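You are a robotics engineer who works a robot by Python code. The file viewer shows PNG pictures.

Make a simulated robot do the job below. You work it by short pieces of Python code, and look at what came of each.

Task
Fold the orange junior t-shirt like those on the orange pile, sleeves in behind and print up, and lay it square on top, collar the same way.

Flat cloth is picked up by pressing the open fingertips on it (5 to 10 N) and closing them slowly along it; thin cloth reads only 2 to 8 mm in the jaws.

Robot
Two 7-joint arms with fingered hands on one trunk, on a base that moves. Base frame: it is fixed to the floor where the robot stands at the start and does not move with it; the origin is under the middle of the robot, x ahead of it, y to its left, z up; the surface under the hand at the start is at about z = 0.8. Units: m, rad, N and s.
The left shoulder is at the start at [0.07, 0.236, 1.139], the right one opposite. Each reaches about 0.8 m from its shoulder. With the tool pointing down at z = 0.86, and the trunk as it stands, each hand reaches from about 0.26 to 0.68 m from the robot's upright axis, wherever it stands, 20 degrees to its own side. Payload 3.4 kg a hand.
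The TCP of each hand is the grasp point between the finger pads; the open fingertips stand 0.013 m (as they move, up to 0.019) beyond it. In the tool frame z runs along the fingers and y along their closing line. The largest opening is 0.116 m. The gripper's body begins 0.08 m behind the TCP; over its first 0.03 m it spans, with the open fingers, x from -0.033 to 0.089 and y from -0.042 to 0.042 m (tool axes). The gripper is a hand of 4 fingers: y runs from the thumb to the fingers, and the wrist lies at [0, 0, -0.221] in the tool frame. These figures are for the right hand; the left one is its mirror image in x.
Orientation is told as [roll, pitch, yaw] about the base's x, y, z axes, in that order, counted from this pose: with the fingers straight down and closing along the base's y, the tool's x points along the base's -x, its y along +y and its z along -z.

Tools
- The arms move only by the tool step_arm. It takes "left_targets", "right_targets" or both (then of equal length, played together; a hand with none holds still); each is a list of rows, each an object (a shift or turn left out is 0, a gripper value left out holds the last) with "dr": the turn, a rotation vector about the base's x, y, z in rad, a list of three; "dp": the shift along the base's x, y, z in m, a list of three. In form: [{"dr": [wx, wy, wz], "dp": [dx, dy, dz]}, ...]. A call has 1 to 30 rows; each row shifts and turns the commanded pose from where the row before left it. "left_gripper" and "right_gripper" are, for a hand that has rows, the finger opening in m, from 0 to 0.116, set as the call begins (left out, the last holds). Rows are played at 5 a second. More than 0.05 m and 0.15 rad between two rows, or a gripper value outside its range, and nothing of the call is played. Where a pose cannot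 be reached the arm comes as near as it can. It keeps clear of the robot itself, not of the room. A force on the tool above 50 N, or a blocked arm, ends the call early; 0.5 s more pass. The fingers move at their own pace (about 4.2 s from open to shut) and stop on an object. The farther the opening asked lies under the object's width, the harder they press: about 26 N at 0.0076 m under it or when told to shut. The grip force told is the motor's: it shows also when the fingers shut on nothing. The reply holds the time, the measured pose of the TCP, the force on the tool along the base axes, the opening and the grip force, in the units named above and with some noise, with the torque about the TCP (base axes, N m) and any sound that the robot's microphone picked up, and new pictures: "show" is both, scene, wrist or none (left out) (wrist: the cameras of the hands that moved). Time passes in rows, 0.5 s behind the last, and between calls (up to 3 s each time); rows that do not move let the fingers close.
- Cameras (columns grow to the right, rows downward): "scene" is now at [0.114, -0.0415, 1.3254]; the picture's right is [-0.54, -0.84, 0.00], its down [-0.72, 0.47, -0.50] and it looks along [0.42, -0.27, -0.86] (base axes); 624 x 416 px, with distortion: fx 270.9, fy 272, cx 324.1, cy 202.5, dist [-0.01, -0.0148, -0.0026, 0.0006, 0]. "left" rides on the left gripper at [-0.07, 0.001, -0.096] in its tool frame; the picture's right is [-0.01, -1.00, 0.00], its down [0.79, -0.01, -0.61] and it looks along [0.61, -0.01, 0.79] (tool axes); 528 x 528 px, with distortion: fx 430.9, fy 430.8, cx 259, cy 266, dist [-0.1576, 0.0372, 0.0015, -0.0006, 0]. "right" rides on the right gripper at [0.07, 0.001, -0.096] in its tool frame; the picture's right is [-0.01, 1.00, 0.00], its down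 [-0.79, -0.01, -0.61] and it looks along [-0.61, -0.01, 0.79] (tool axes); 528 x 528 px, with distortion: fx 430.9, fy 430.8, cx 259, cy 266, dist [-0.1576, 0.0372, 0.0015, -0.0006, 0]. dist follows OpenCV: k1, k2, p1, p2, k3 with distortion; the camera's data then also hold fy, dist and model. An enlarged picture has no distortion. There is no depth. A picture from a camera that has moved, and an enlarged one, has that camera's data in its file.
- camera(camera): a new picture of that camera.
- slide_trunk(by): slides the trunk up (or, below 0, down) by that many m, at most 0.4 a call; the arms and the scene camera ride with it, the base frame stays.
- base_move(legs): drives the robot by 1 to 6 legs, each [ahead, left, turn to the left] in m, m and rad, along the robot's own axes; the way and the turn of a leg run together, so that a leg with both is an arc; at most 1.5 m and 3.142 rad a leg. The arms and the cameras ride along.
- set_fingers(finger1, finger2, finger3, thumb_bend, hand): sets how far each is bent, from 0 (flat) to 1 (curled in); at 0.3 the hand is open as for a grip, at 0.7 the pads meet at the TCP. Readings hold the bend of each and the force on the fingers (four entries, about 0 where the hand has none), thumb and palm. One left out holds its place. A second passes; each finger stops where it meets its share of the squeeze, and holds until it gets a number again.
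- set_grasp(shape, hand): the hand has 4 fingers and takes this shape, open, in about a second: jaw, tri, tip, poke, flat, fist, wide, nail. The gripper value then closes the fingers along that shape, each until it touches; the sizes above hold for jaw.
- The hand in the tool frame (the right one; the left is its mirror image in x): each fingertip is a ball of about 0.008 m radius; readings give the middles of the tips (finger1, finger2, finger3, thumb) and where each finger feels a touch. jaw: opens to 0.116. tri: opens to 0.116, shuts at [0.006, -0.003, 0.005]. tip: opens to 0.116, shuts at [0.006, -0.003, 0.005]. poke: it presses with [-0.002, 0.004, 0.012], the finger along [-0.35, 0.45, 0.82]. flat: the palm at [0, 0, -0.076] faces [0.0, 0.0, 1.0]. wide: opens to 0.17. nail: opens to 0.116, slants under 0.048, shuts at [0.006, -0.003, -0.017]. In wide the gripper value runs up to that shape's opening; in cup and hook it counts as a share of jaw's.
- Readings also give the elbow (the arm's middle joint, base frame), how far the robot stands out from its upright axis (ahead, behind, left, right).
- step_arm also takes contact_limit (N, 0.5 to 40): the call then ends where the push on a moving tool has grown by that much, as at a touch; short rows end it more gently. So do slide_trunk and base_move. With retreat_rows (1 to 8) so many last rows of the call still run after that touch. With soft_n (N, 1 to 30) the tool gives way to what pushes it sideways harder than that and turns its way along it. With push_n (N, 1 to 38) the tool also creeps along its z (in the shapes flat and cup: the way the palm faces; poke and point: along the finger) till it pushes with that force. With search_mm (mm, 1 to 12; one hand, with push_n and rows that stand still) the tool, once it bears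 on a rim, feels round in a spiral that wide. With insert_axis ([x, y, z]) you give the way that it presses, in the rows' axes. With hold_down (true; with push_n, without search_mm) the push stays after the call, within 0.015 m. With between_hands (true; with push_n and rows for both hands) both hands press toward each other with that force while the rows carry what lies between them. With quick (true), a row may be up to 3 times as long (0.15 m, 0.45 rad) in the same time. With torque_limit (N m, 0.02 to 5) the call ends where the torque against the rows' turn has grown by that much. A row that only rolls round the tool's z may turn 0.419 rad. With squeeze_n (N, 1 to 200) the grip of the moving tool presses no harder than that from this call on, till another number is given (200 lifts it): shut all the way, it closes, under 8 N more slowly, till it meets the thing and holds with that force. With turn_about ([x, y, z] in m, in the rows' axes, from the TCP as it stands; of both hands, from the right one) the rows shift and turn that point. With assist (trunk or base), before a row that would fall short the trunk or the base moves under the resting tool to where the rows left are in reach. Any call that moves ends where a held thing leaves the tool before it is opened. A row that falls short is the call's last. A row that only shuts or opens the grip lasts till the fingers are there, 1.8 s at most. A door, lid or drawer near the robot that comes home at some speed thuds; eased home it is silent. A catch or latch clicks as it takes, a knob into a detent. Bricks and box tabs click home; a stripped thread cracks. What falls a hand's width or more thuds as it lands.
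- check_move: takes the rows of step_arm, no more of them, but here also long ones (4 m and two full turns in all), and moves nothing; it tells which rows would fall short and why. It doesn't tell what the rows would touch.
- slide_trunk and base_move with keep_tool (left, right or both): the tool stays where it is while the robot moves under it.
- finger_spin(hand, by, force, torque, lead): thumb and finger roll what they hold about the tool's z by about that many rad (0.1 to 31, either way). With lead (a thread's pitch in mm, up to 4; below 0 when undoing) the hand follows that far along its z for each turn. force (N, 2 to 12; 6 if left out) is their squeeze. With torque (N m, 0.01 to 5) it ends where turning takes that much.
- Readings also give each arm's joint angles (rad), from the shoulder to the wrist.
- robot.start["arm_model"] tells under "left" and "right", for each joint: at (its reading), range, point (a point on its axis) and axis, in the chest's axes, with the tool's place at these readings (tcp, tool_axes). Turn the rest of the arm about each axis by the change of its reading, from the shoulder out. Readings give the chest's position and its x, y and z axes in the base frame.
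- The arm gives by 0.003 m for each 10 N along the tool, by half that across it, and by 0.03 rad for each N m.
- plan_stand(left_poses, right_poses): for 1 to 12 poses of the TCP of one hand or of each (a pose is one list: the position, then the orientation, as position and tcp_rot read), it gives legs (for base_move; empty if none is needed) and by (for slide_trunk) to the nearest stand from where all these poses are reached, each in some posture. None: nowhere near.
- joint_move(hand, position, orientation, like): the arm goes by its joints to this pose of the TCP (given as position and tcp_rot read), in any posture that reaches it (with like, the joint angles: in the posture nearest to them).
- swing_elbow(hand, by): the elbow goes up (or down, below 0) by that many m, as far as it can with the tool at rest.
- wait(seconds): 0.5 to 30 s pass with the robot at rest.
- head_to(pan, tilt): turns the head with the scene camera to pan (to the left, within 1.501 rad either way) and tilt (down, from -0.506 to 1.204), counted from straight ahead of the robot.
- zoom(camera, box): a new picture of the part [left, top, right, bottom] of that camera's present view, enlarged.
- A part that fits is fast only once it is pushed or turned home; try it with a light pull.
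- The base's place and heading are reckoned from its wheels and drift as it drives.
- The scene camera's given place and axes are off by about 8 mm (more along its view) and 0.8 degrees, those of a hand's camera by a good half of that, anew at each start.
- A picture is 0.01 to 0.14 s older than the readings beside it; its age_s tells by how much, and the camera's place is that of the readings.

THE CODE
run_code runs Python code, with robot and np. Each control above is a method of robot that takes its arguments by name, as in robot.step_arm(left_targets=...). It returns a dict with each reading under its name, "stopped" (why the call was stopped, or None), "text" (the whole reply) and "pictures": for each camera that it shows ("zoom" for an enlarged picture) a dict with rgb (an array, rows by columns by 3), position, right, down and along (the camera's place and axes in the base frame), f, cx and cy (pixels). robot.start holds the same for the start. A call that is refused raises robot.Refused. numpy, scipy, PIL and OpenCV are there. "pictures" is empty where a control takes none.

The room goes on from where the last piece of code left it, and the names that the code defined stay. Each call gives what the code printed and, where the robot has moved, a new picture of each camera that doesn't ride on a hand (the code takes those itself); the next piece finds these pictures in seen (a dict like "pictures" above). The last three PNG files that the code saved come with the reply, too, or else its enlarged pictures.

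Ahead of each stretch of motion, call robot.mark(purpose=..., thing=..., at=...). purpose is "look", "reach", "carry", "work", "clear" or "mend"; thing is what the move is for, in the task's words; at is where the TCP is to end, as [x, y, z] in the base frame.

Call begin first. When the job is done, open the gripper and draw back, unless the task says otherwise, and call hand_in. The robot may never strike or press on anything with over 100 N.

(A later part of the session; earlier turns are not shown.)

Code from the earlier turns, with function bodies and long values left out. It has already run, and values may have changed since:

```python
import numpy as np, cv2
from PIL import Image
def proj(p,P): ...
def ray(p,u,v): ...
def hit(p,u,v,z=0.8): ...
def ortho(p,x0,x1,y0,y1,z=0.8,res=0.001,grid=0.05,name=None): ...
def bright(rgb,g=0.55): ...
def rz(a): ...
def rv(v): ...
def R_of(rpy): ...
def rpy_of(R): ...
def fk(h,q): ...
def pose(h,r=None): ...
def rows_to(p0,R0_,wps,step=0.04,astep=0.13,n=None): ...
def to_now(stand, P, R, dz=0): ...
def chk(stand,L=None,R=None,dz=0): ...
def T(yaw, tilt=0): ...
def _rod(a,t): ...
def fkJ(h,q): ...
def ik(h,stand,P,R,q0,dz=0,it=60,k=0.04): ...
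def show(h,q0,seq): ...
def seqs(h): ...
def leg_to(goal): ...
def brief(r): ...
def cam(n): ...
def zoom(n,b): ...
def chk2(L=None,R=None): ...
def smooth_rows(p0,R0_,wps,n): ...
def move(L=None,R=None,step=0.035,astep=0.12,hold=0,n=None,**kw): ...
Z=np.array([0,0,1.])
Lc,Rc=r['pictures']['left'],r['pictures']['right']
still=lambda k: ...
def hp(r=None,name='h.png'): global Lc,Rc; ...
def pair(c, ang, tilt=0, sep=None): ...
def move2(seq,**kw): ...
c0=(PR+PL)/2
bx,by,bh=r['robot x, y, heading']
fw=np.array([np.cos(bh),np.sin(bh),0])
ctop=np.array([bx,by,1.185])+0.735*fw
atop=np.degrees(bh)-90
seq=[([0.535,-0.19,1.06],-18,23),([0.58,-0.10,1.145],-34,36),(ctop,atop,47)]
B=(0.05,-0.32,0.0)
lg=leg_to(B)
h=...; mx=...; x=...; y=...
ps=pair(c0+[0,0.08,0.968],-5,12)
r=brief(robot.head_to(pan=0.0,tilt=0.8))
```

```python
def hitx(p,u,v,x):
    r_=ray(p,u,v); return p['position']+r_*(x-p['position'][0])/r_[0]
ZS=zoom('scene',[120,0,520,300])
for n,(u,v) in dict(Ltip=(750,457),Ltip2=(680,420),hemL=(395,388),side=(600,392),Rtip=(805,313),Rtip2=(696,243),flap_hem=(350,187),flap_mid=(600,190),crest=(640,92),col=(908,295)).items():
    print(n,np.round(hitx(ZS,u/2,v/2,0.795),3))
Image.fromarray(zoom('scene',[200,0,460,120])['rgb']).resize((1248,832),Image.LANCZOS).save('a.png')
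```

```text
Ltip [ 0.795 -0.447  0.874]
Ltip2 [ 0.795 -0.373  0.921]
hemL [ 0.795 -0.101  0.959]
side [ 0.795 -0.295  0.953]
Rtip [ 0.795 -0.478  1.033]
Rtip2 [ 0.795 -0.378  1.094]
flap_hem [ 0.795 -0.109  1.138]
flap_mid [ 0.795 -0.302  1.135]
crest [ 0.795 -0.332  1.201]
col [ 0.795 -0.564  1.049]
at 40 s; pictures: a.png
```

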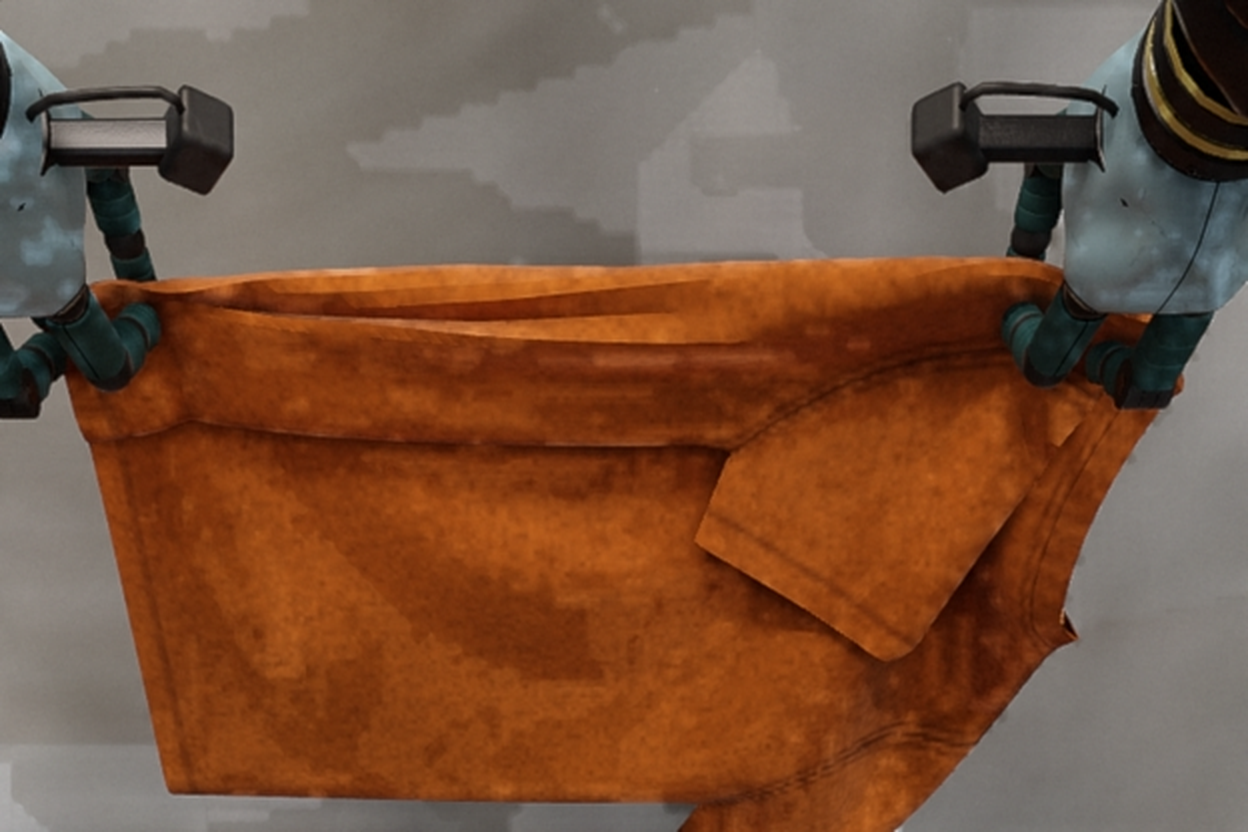

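```python
yB=-0.328
seq=[([0.787,yB,1.135],-90,47),([0.62,yB,0.975],-90,38),([0.53,yB,0.885],-90,30)]
seq2=[([0.485,yB,0.845],-90,27),([0.455,yB,0.83],-90,25)]
ps=[pair(*s) for s in seq+seq2]; print(chk2(L=[p[0] for p in ps],R=[p[1] for p in ps]))
robot.mark(purpose='work',thing='orange junior t-shirt, fold right side in behind',at=[0.455,yB-0.2,0.83])
r=move2(seq,step=0.02,astep=0.08)
hp()
Image.fromarray(zoom('scene',[120,100,520,366])['rgb']).resize((1248,832),Image.LANCZOS).save('a.png')
```

```text
every row is in reach
t 45.4 stop None base [0.052, -0.3195, -0.004] chest z 1.1384
  l [0.5298, -0.1268, 0.8859] [ 29.9  -0.2 -89.8] F [0.1, 0.2, 1.6] w 0.0056 g 26.6 q [ 1.59  1.08 -1.8   2.25 -2.22  1.23 -1.82]
  r [0.5289, -0.5293, 0.8849] [ 30.    0.  -89.8] F [1.0, -0.1, -2.4] w 0.0 g 26.2 q [ 1.5   1.1  -1.72  2.24  0.92 -1.24  1.27]
at 46 s; pictures: scene, h.png, a.png
```

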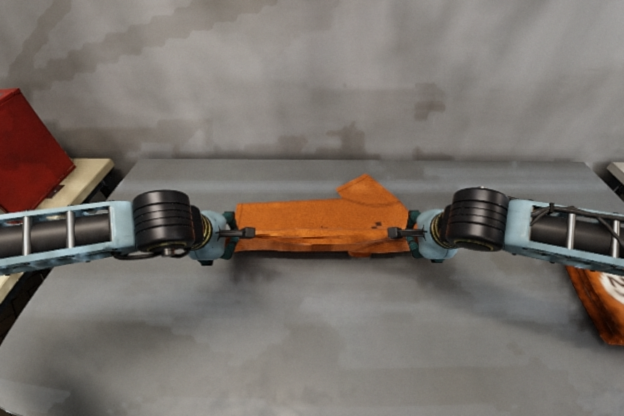

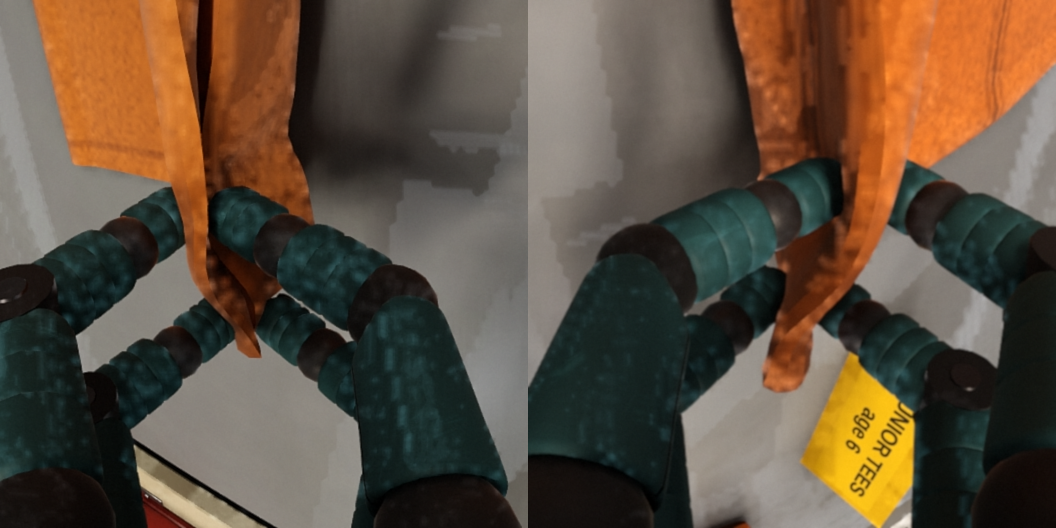

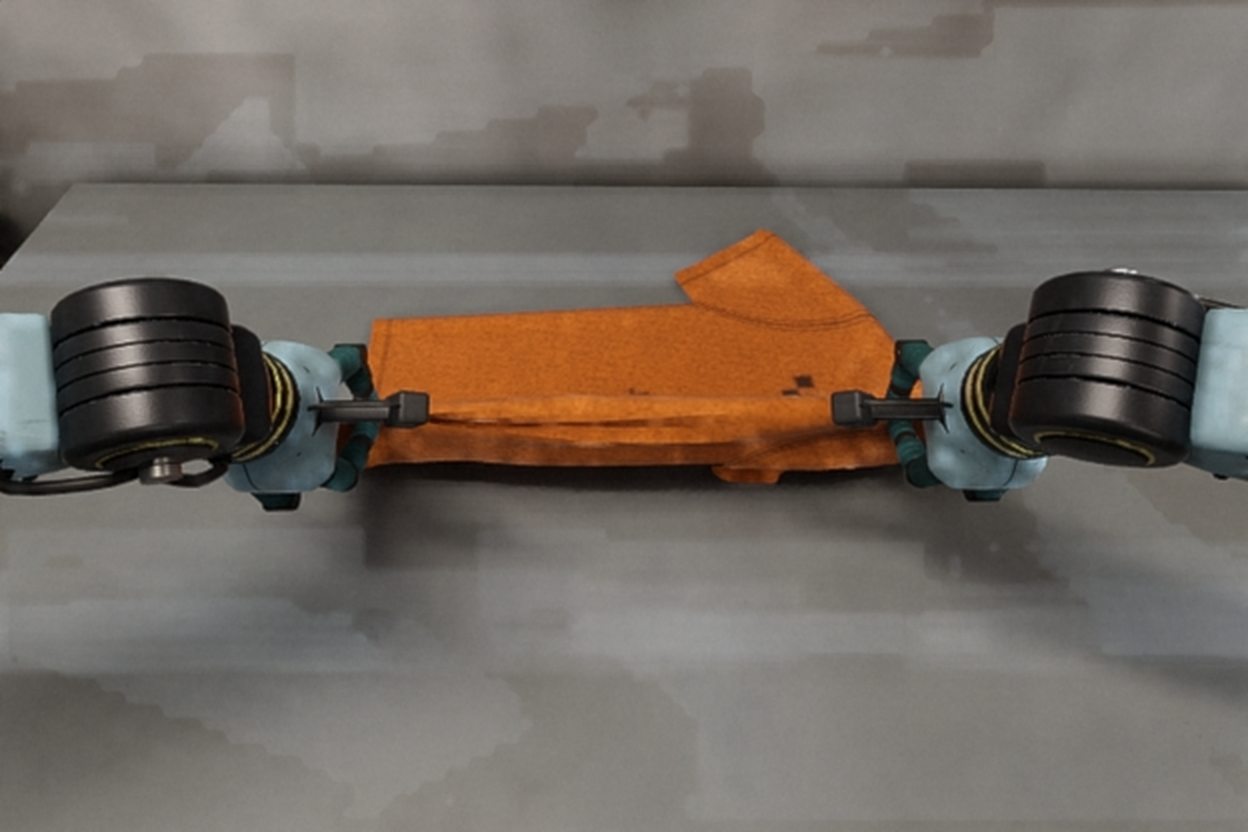

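```python
ps=pair([0.53,yB,0.885],-90,30); cmd={'left':ps[0],'right':ps[1]}
seq2=[([0.485,yB,0.847],-90,27),([0.448,yB,0.83],-90,24)]
ps=[pair(*s) for s in seq2]; print(chk2(L=[p[0] for p in ps],R=[p[1] for p in ps]))
r=move2(seq2,step=0.015,astep=0.08); cmd={}
hp()
S=zoom('scene',[120,130,520,396])
Image.fromarray(S['rgb']).resize((1248,832),Image.LANCZOS).save('a.png')
ortho(S,0.35,0.85,-0.7,0.0,res=0.0007,name='b.png');
```

```text
every row is in reach
t 47.9 stop None base [0.052, -0.3195, -0.004] chest z 1.1383
  l [0.4474, -0.1266, 0.83] [ 23.9  -0.2 -90. ] F [0.0, 0.4, 0.9] w 0.0053 g 26.1 q [ 1.46  1.16 -1.9   2.43 -2.35  1.25 -1.7 ]
  r [0.4464, -0.5286, 0.8304] [ 24.1   0.  -89.8] F [1.1, 0.4, -1.3] w 0.0 g 25.8 q [ 1.41  1.18 -1.84  2.42  0.78 -1.25  1.4 ]
at 48 s; pictures: scene, h.png, a.png, b.png
```

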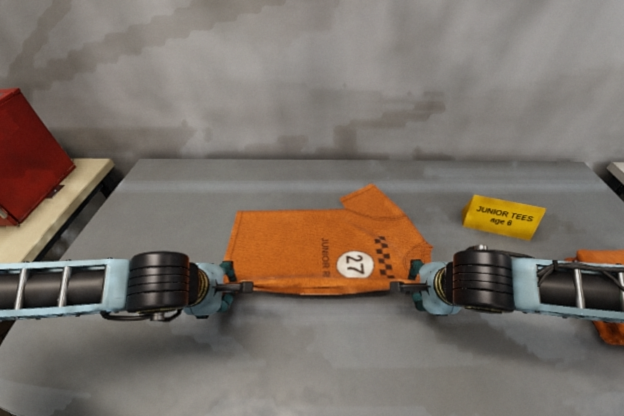

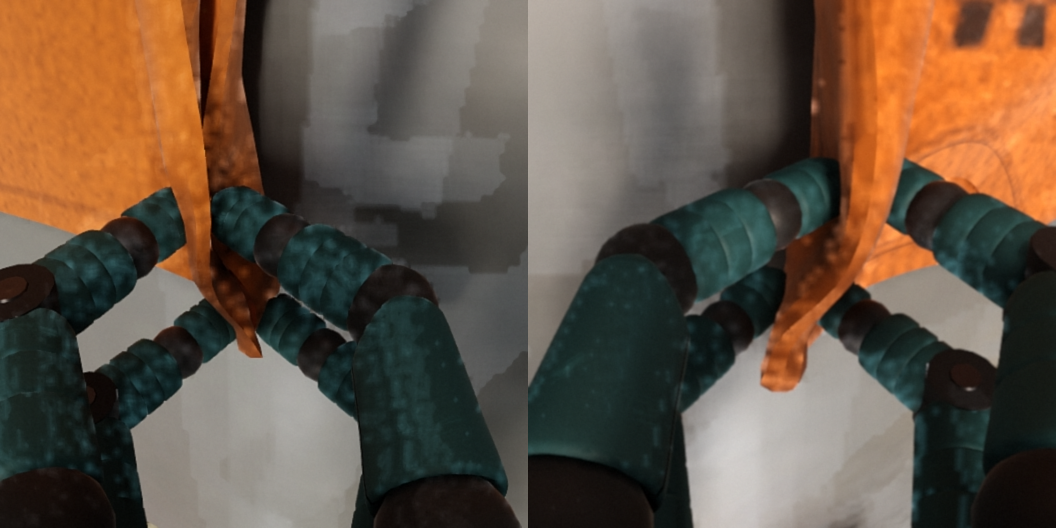

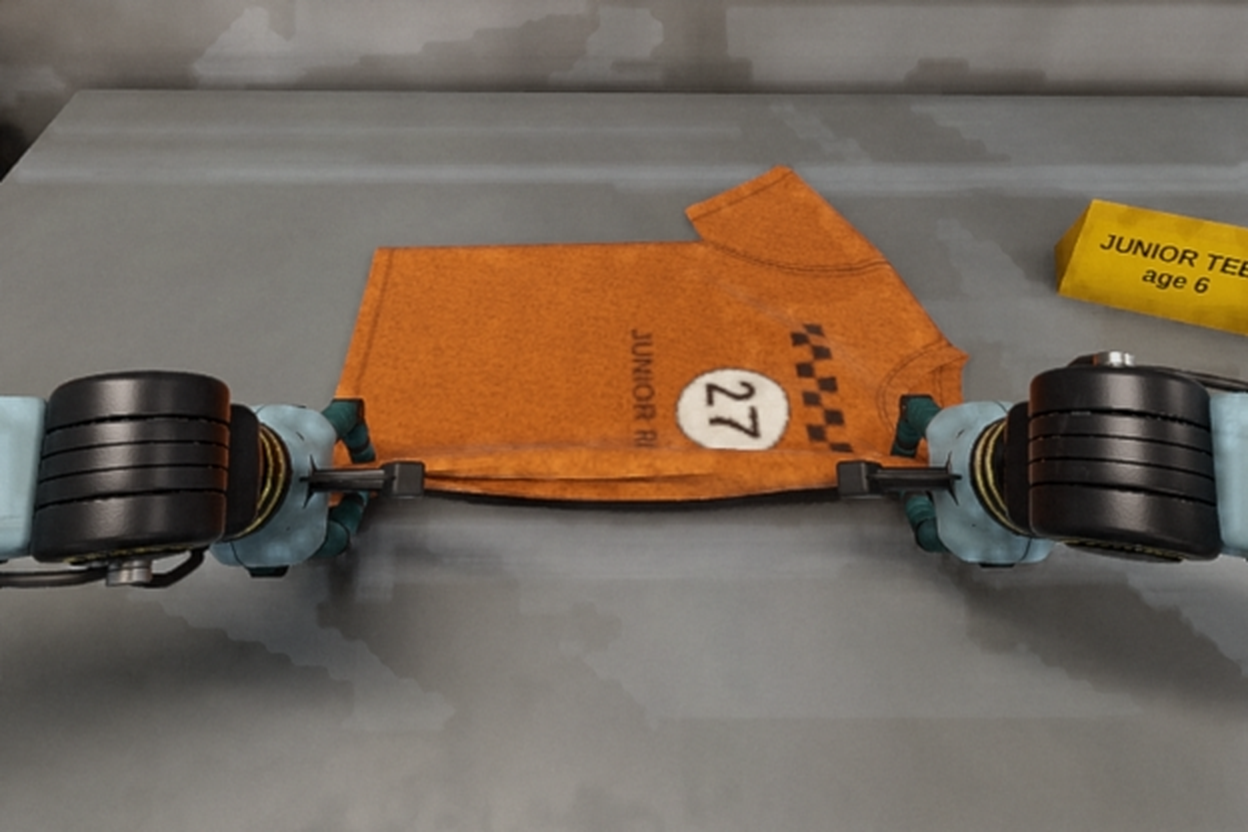

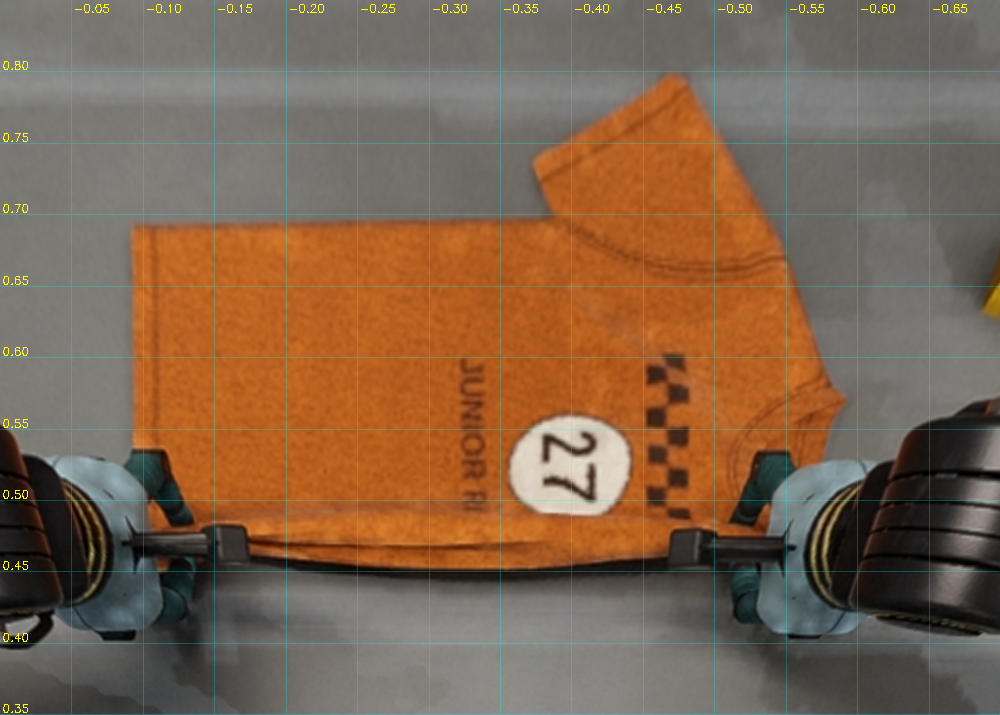

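```python
robot.mark(purpose='clear',thing='orange junior t-shirt',at=[0.44,yB-0.2,0.835])
r=move2([([0.44,yB,0.833],-90,21)],n=[7],left_gripper=0.05,right_gripper=0.05)
def look(box=[120,130,520,396],o=(0.35,0.85,-0.7,0.0)):
    global S
    hp(); S=zoom('scene',box)
    Image.fromarray(S['rgb']).resize((1248,832),Image.LANCZOS).save('a.png')
    ortho(S,*o,res=0.0007,name='b.png')
look()
```

```text
t 49.9 stop None base [0.052, -0.3195, -0.004] chest z 1.1383
  l [0.4402, -0.1275, 0.8333] [ 21.4   0.1 -90. ] F [0.0, 0.5, 0.7] w 0.0499 g 0.1 q [ 1.48  1.16 -1.88  2.43 -2.28  1.27 -1.72]
  r [0.4405, -0.5287, 0.8327] [ 21.1   0.  -89.9] F [1.7, -0.7, -1.2] w 0.0508 g 0.0 q [ 1.43  1.18 -1.82  2.42  0.87 -1.27  1.37]
at 50 s; pictures: scene, h.png, a.png, b.png
```

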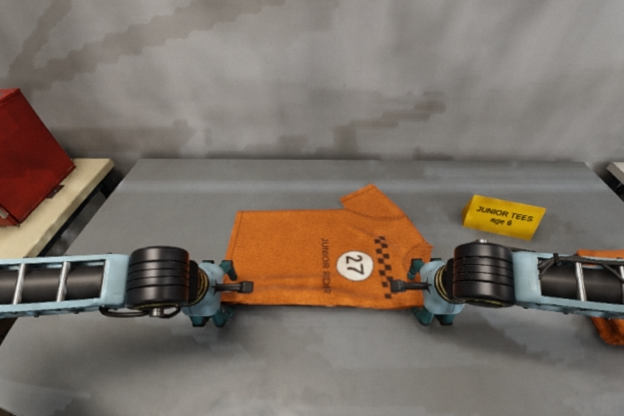

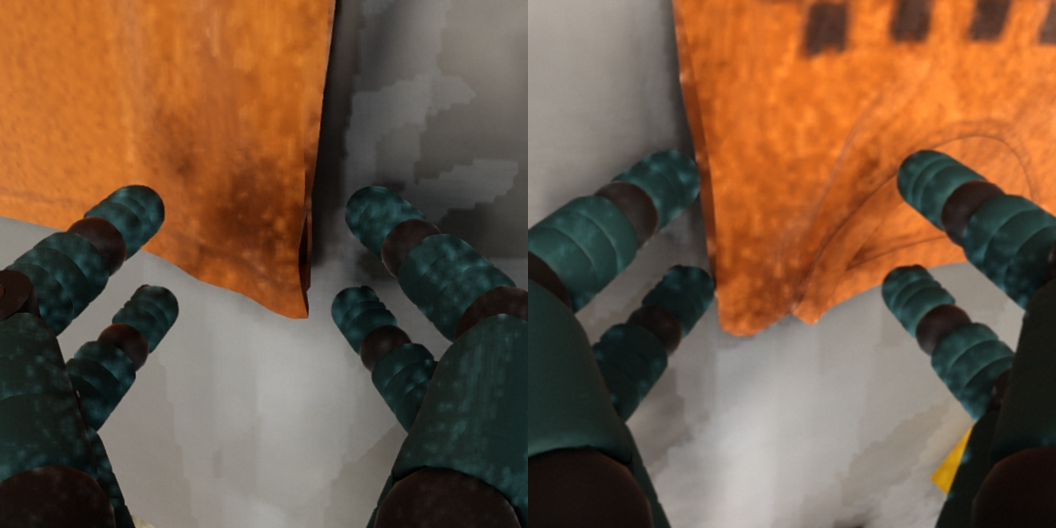

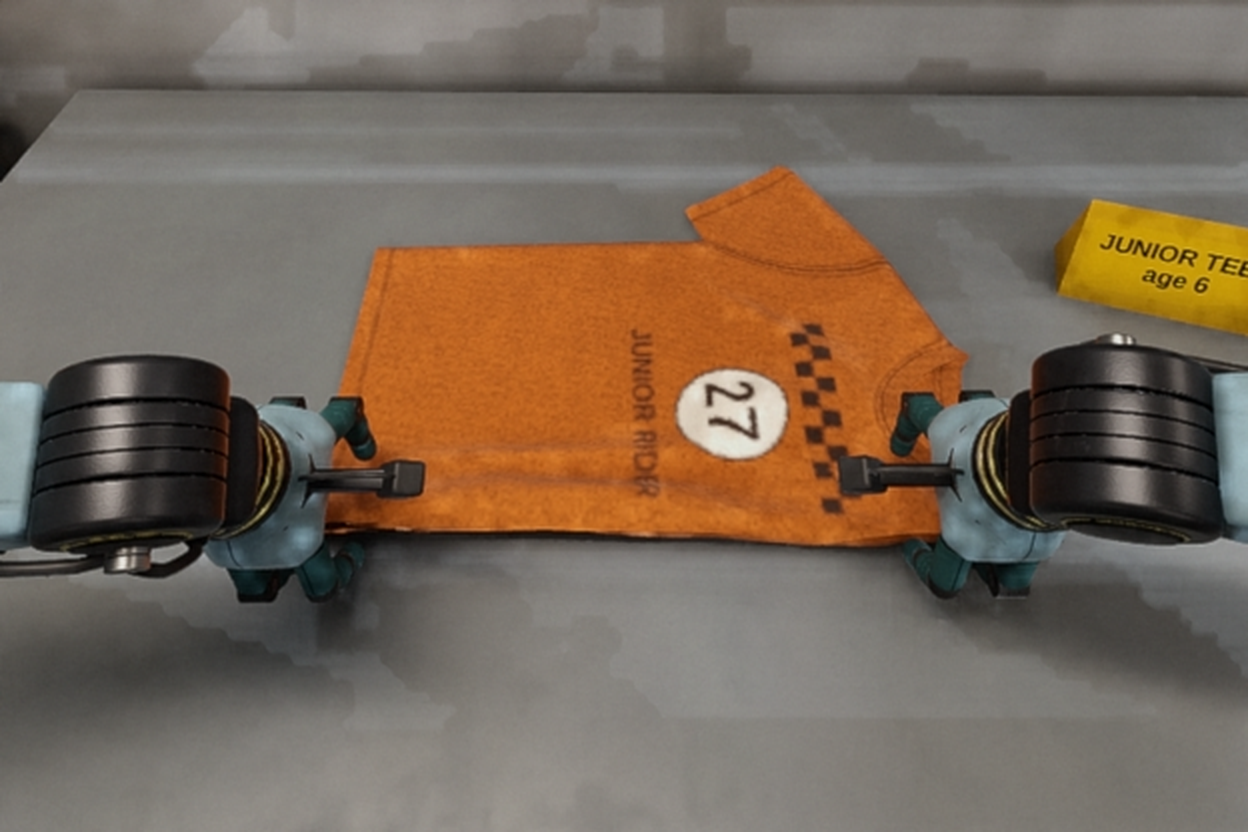

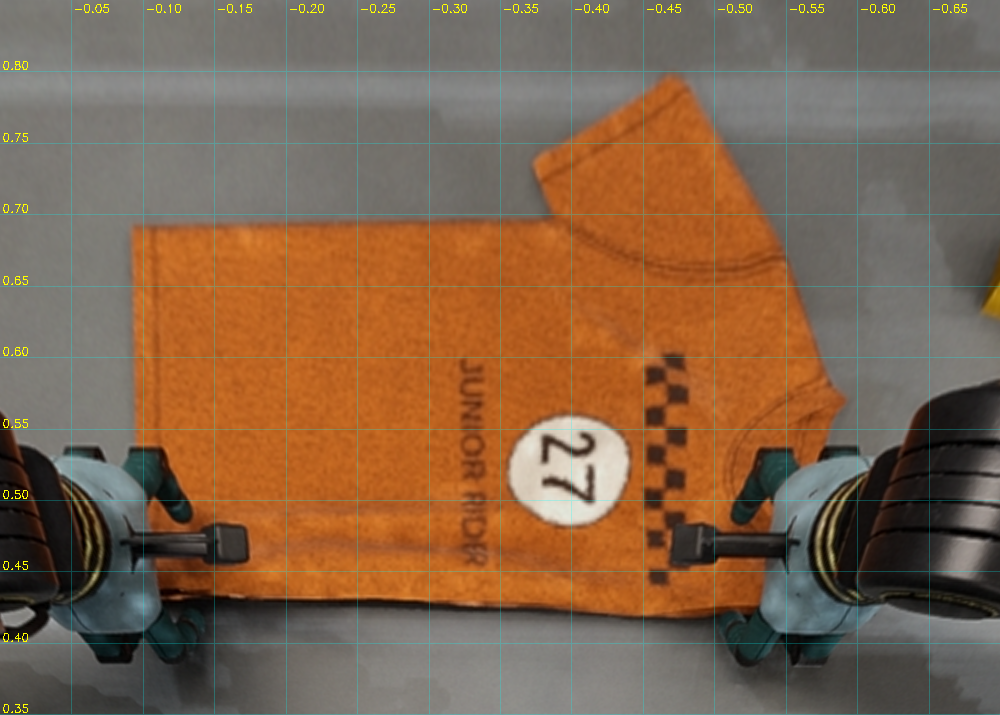

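```python
PL=np.array([0.610,-0.125,0]); PR=np.array([0.613,-0.522,0])
robot.mark(purpose='reach',thing='orange junior t-shirt, left fold line',at=(PR+0.82*Z).tolist())
Lw=[([0.437,-0.127,0.875],T(-90,16)),([0.52,-0.126,0.89],T(-90,7)),(PL+0.86*Z,T(-89.5))]
Rw=[([0.437,-0.528,0.875],T(-90,16)),([0.52,-0.525,0.89],T(-90,7)),(PR+0.86*Z,T(-89.5))]
print(chk2(L=Lw,R=Rw))
r=move(L=Lw,R=Rw,step=0.028,left_gripper=0.056,right_gripper=0.056)
look()
a=ortho(Lc,0.48,0.74,-0.2,-0.04,res=0.0005,grid=0.02); b=ortho(Rc,0.48,0.74,-0.62,-0.44,res=0.0005,grid=0.02)
Image.fromarray(np.hstack([a,b])).save('h.png')
```

```text
every row is in reach
t 52.5 stop None base [0.052, -0.3195, -0.004] chest z 1.1387
  l [0.6099, -0.1248, 0.8606] [ -0.1  -0.1 -89.5] F [0.2, 0.2, -0.2] w 0.0558 g 0.0 q [ 1.56  0.64 -1.72  1.35 -1.55  1.41 -2.42]
  r [0.6129, -0.5217, 0.8606] [ -0.3  -0.1 -89.9] F [-0.4, 0.6, 0.3] w 0.0558 g 0.0 q [ 1.5   0.6  -1.64  1.3   1.55 -1.45  0.69]
at 53 s; pictures: scene, a.png, b.png, h.png
```

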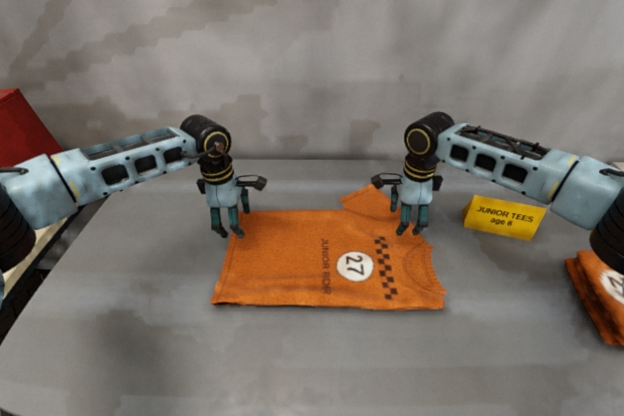

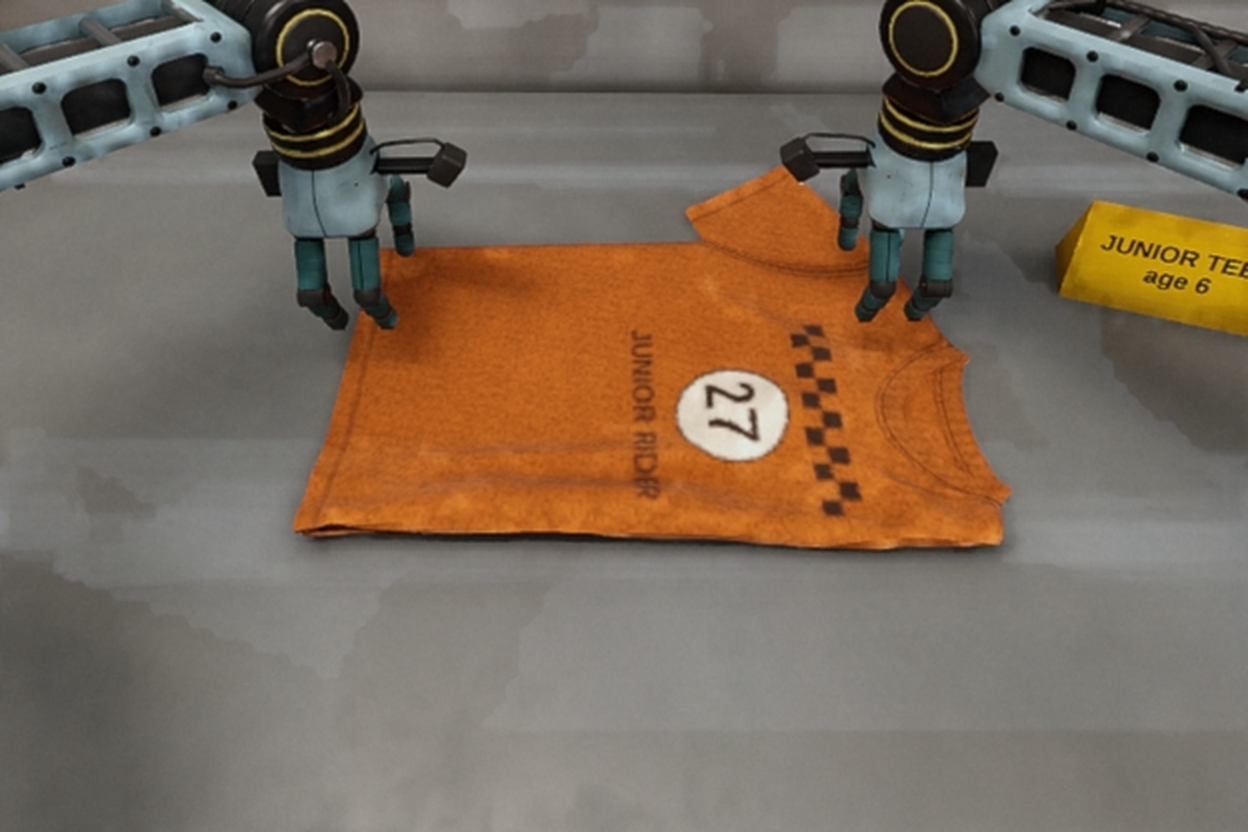

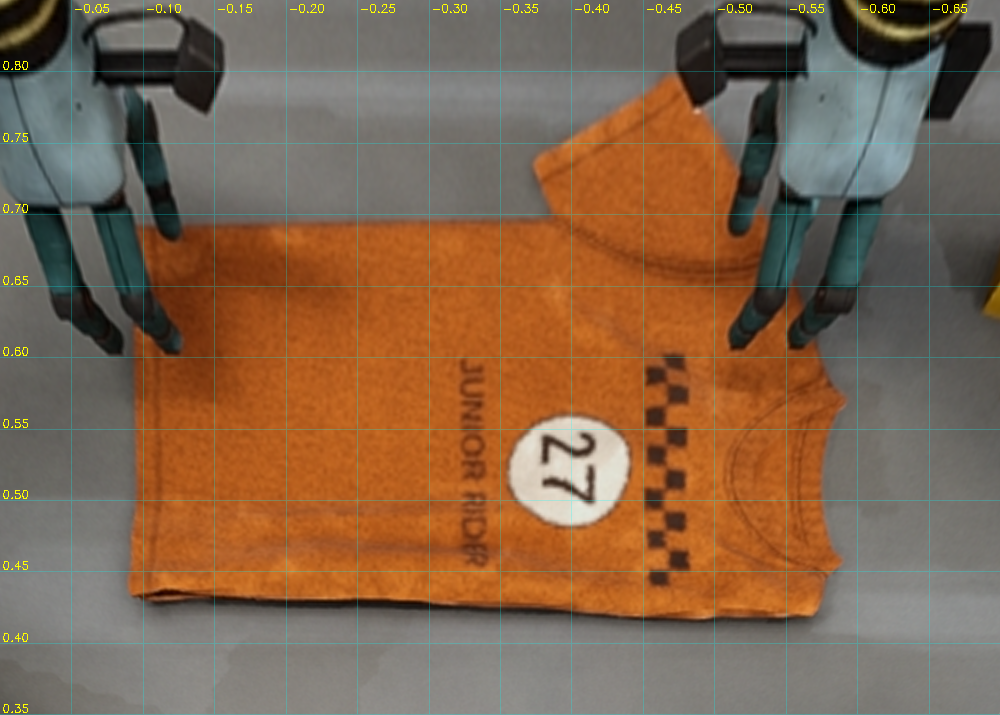

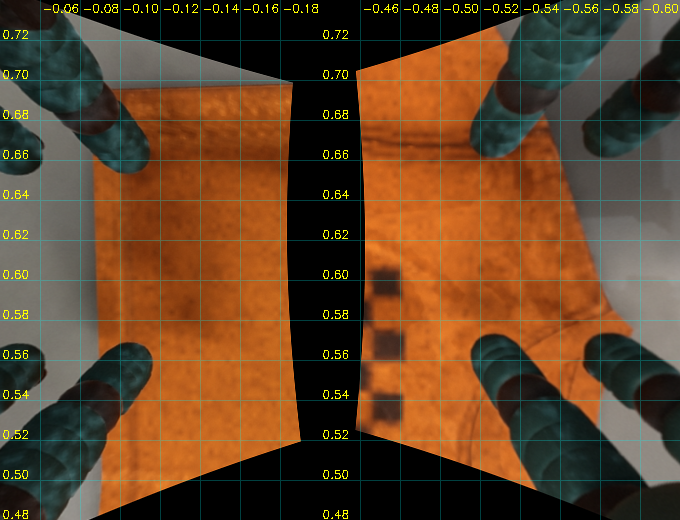

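```python
PL=np.array([0.613,-0.122,0]); PR=np.array([0.616,-0.524,0])
r=move(L=[(PL+0.83*Z,T(-89.5)),(PL+0.819*Z,T(-89.5))],R=[(PR+0.83*Z,T(-89.5)),(PR+0.819*Z,T(-89.5))],n=[2,2])
r=brief(robot.step_arm(left_targets=still(7),right_targets=still(7),push_n=7))
hp()
```

```text
t 53.8 stop None base [0.052, -0.3195, -0.004] chest z 1.138
  l [0.6136, -0.1219, 0.8182] [ -0.2  -0.1 -89.5] F [-0.1, -0.1, 0.4] w 0.0558 g 0.0 q [ 1.48  0.61 -1.74  1.28 -1.58  1.34 -2.44]
  r [0.6162, -0.524, 0.8191] [  0.2  -0.1 -89.3] F [-0.3, -0.4, -0.2] w 0.0558 g 0.0 q [ 1.45  0.57 -1.69  1.25  1.53 -1.36  0.66]
t 55.9 stop None base [0.052, -0.3195, -0.004] chest z 1.1381
  l [0.613, -0.1219, 0.8148] [ -0.1   0.  -89.5] F [0.6, 0.0, 6.2] w 0.0561 g 0.0 q [ 1.47  0.6  -1.74  1.27 -1.58  1.33 -2.45]
  r [0.6159, -0.524, 0.815] [  0.1  -0.1 -89.4] F [0.3, 0.3, 7.2] w 0.0558 g 0.0 q [ 1.44  0.56 -1.69  1.23  1.52 -1.35  0.66]
at 56 s; pictures: scene, h.png
```

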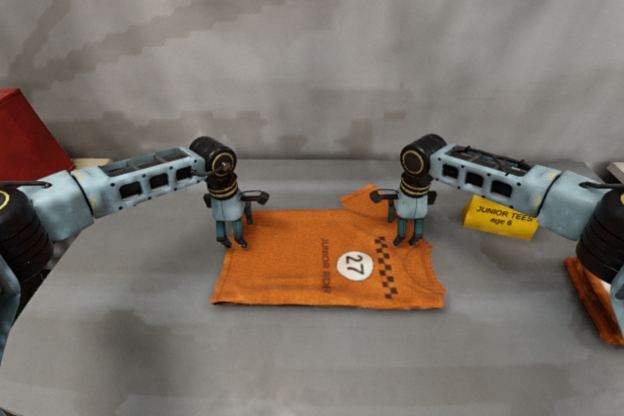

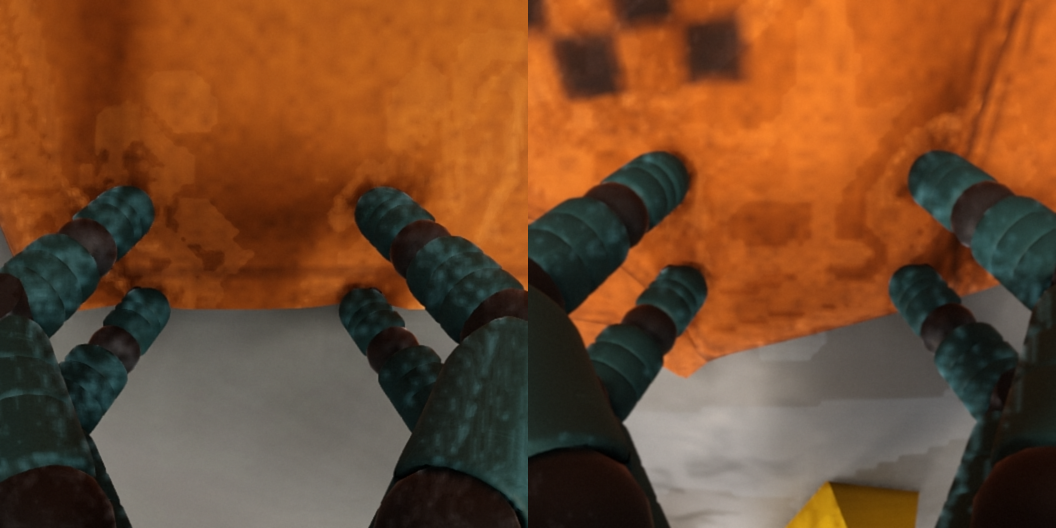

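```python
robot.mark(purpose='work',thing='orange junior t-shirt, pinch left fold line',at=[0.596,-0.524,0.814])
rows=[{'dp':[-0.002,0,0]}]*10+still(3)
r=brief(robot.step_arm(left_targets=rows,right_targets=rows,push_n=7,left_gripper=0.0,right_gripper=0.0))
print(r['left_fingertips'],r['right_fingertips'])
look()
```

```text
t 59.1 stop None base [0.052, -0.3195, -0.004] chest z 1.138
  l [0.5933, -0.1221, 0.8156] [  0.    0.  -89.5] F [0.0, 0.0, 5.4] w 0.0 g 26.5 q [ 1.48  0.67 -1.75  1.4  -1.6   1.33 -2.38]
  r [0.5964, -0.5239, 0.8159] [  0.4   0.  -89.3] F [0.6, 0.0, 5.8] w 0.0 g 25.9 q [ 1.44  0.63 -1.69  1.36  1.5  -1.35  0.72]
[[-0.0189, 0.0113, 0.005], [0.0195, 0.0088, 0.0051], [0.0194, -0.008, 0.0041], [-0.0192, -0.0058, 0.0057]] [[0.0192, 0.011, 0.0058], [-0.0185, 0.0064, 0.0052], [-0.019, -0.011, 0.0048], [0.0191, -0.0064, 0.005]]
at 59 s; pictures: scene, h.png, a.png, b.png
```

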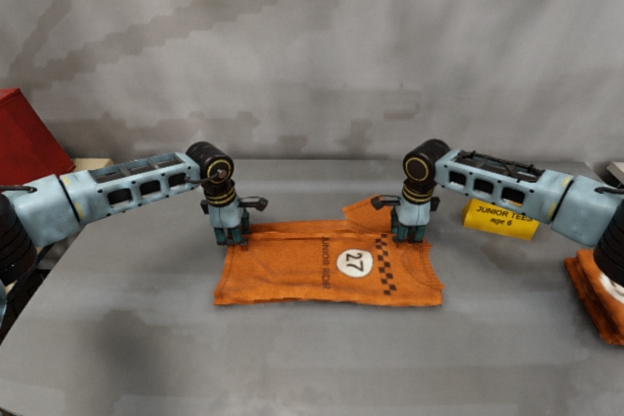

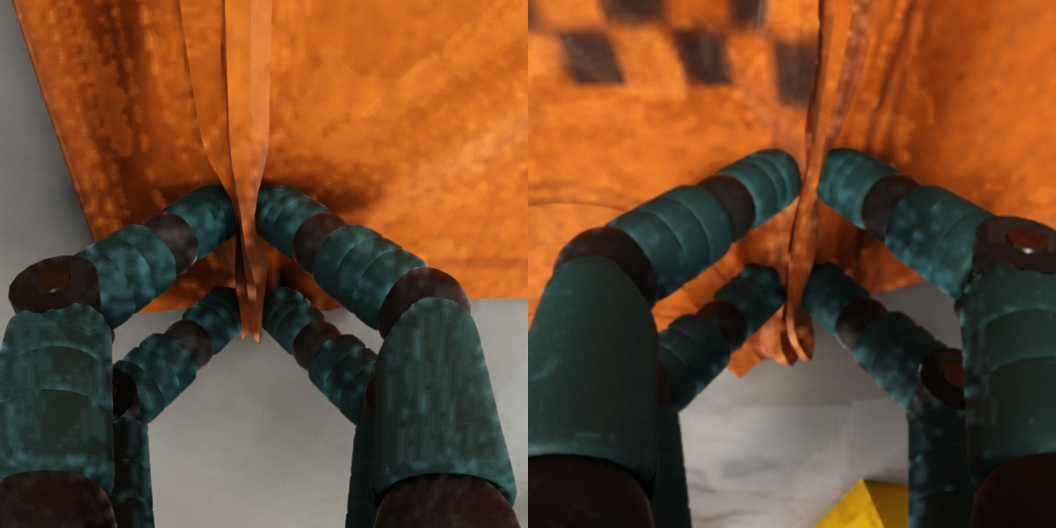

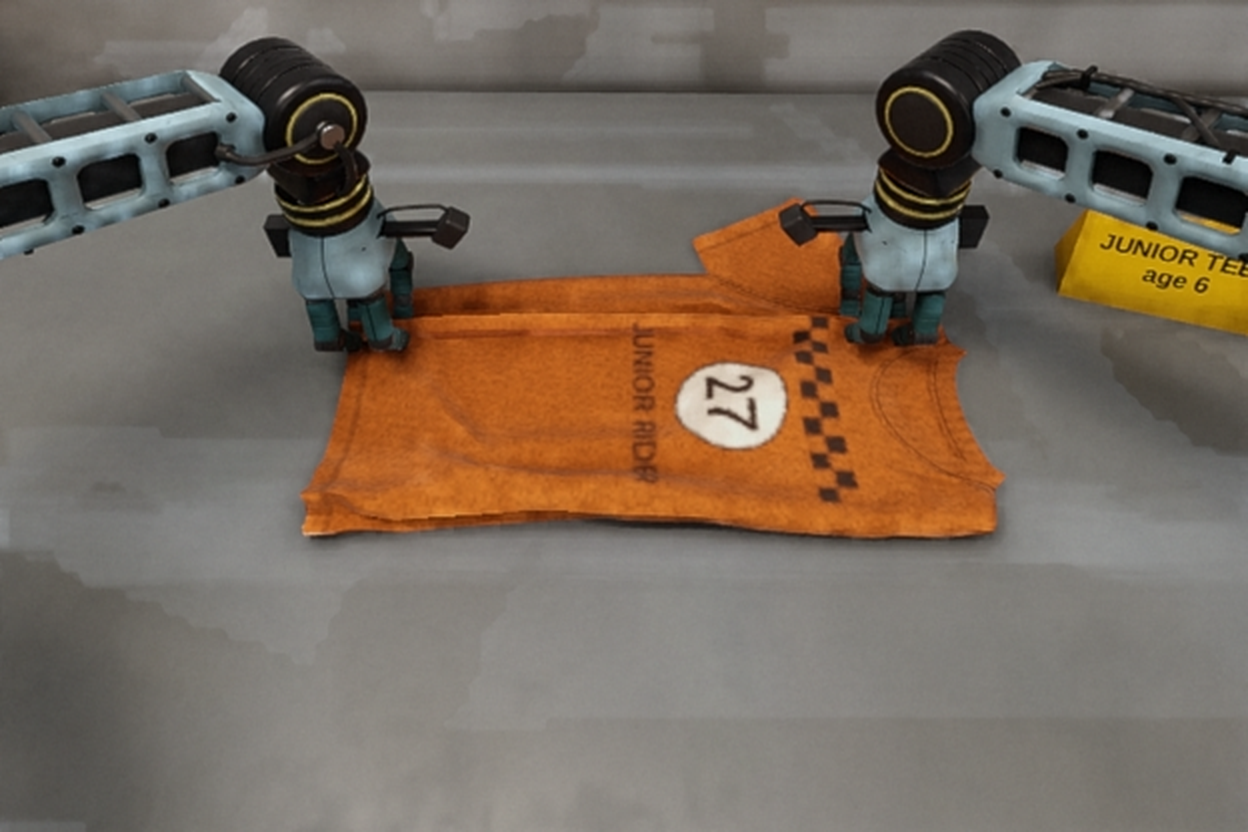

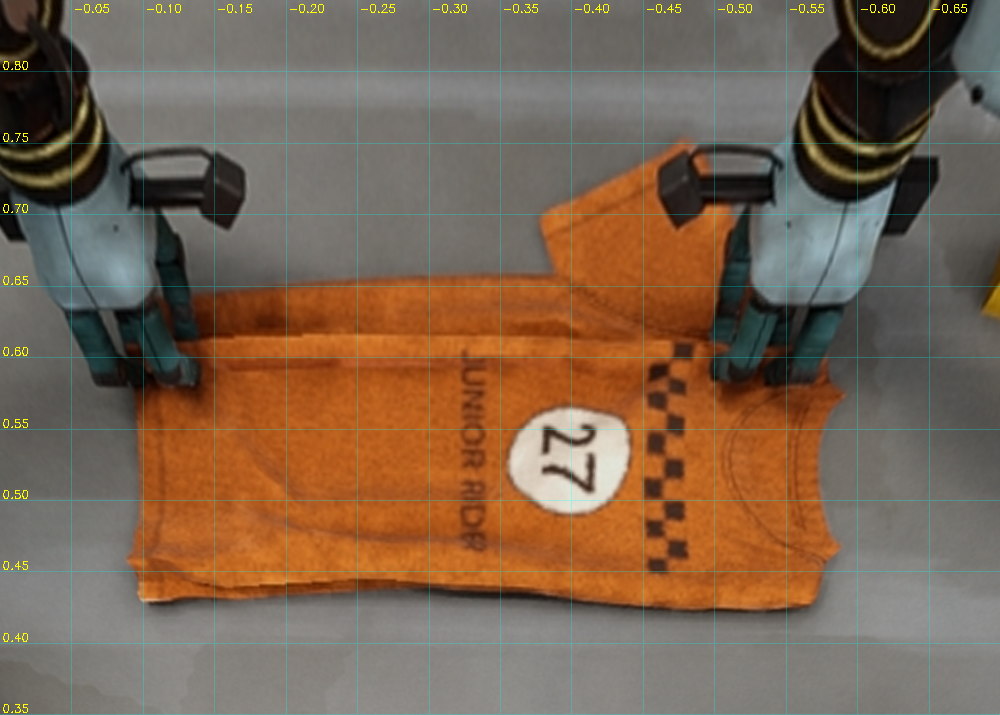

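```python
SEP=0.402; yB=-0.323; AN=-89.55
robot.mark(purpose='work',thing='orange junior t-shirt, fold left side in behind',at=[0.446,-0.524,0.985])
seq=[([0.577,yB,0.865],AN,0),([0.532,yB,0.93],AN,-3),([0.48,yB,0.972],AN,-6),([0.445,yB,0.983],AN,-8)]
ps=[pair(*s) for s in seq+[([0.42,yB,0.965],AN,-10),([0.59,yB,0.825],AN,-22)]]; print(chk2(L=[p[0] for p in ps],R=[p[1] for p in ps]))
r=move2(seq,step=0.016,hold=1)
hp()
S=zoom('scene',[120,130,520,396])
Image.fromarray(S['rgb']).resize((1248,832),Image.LANCZOS).save('a.png')
ortho(S,0.35,0.85,-0.7,0.0,res=0.0007,name='b.png');
```

```text
every row is in reach
t 63.0 stop None base [0.052, -0.3195, -0.004] chest z 1.1372
  l [0.4429, -0.1213, 0.9807] [ -7.7   0.2 -89.8] F [0.6, -0.7, -0.8] w 0.0 g 26.4 q [ 1.77  1.   -1.59  2.03 -1.29  1.72 -2.08]
  r [0.4453, -0.5238, 0.9806] [ -7.9   0.2 -89.4] F [-0.9, 0.2, 0.3] w 0.0 g 26.0 q [ 1.7   0.96 -1.52  2.    1.83 -1.75  1.04]
at 64 s; pictures: scene, h.png, a.png, b.png
```

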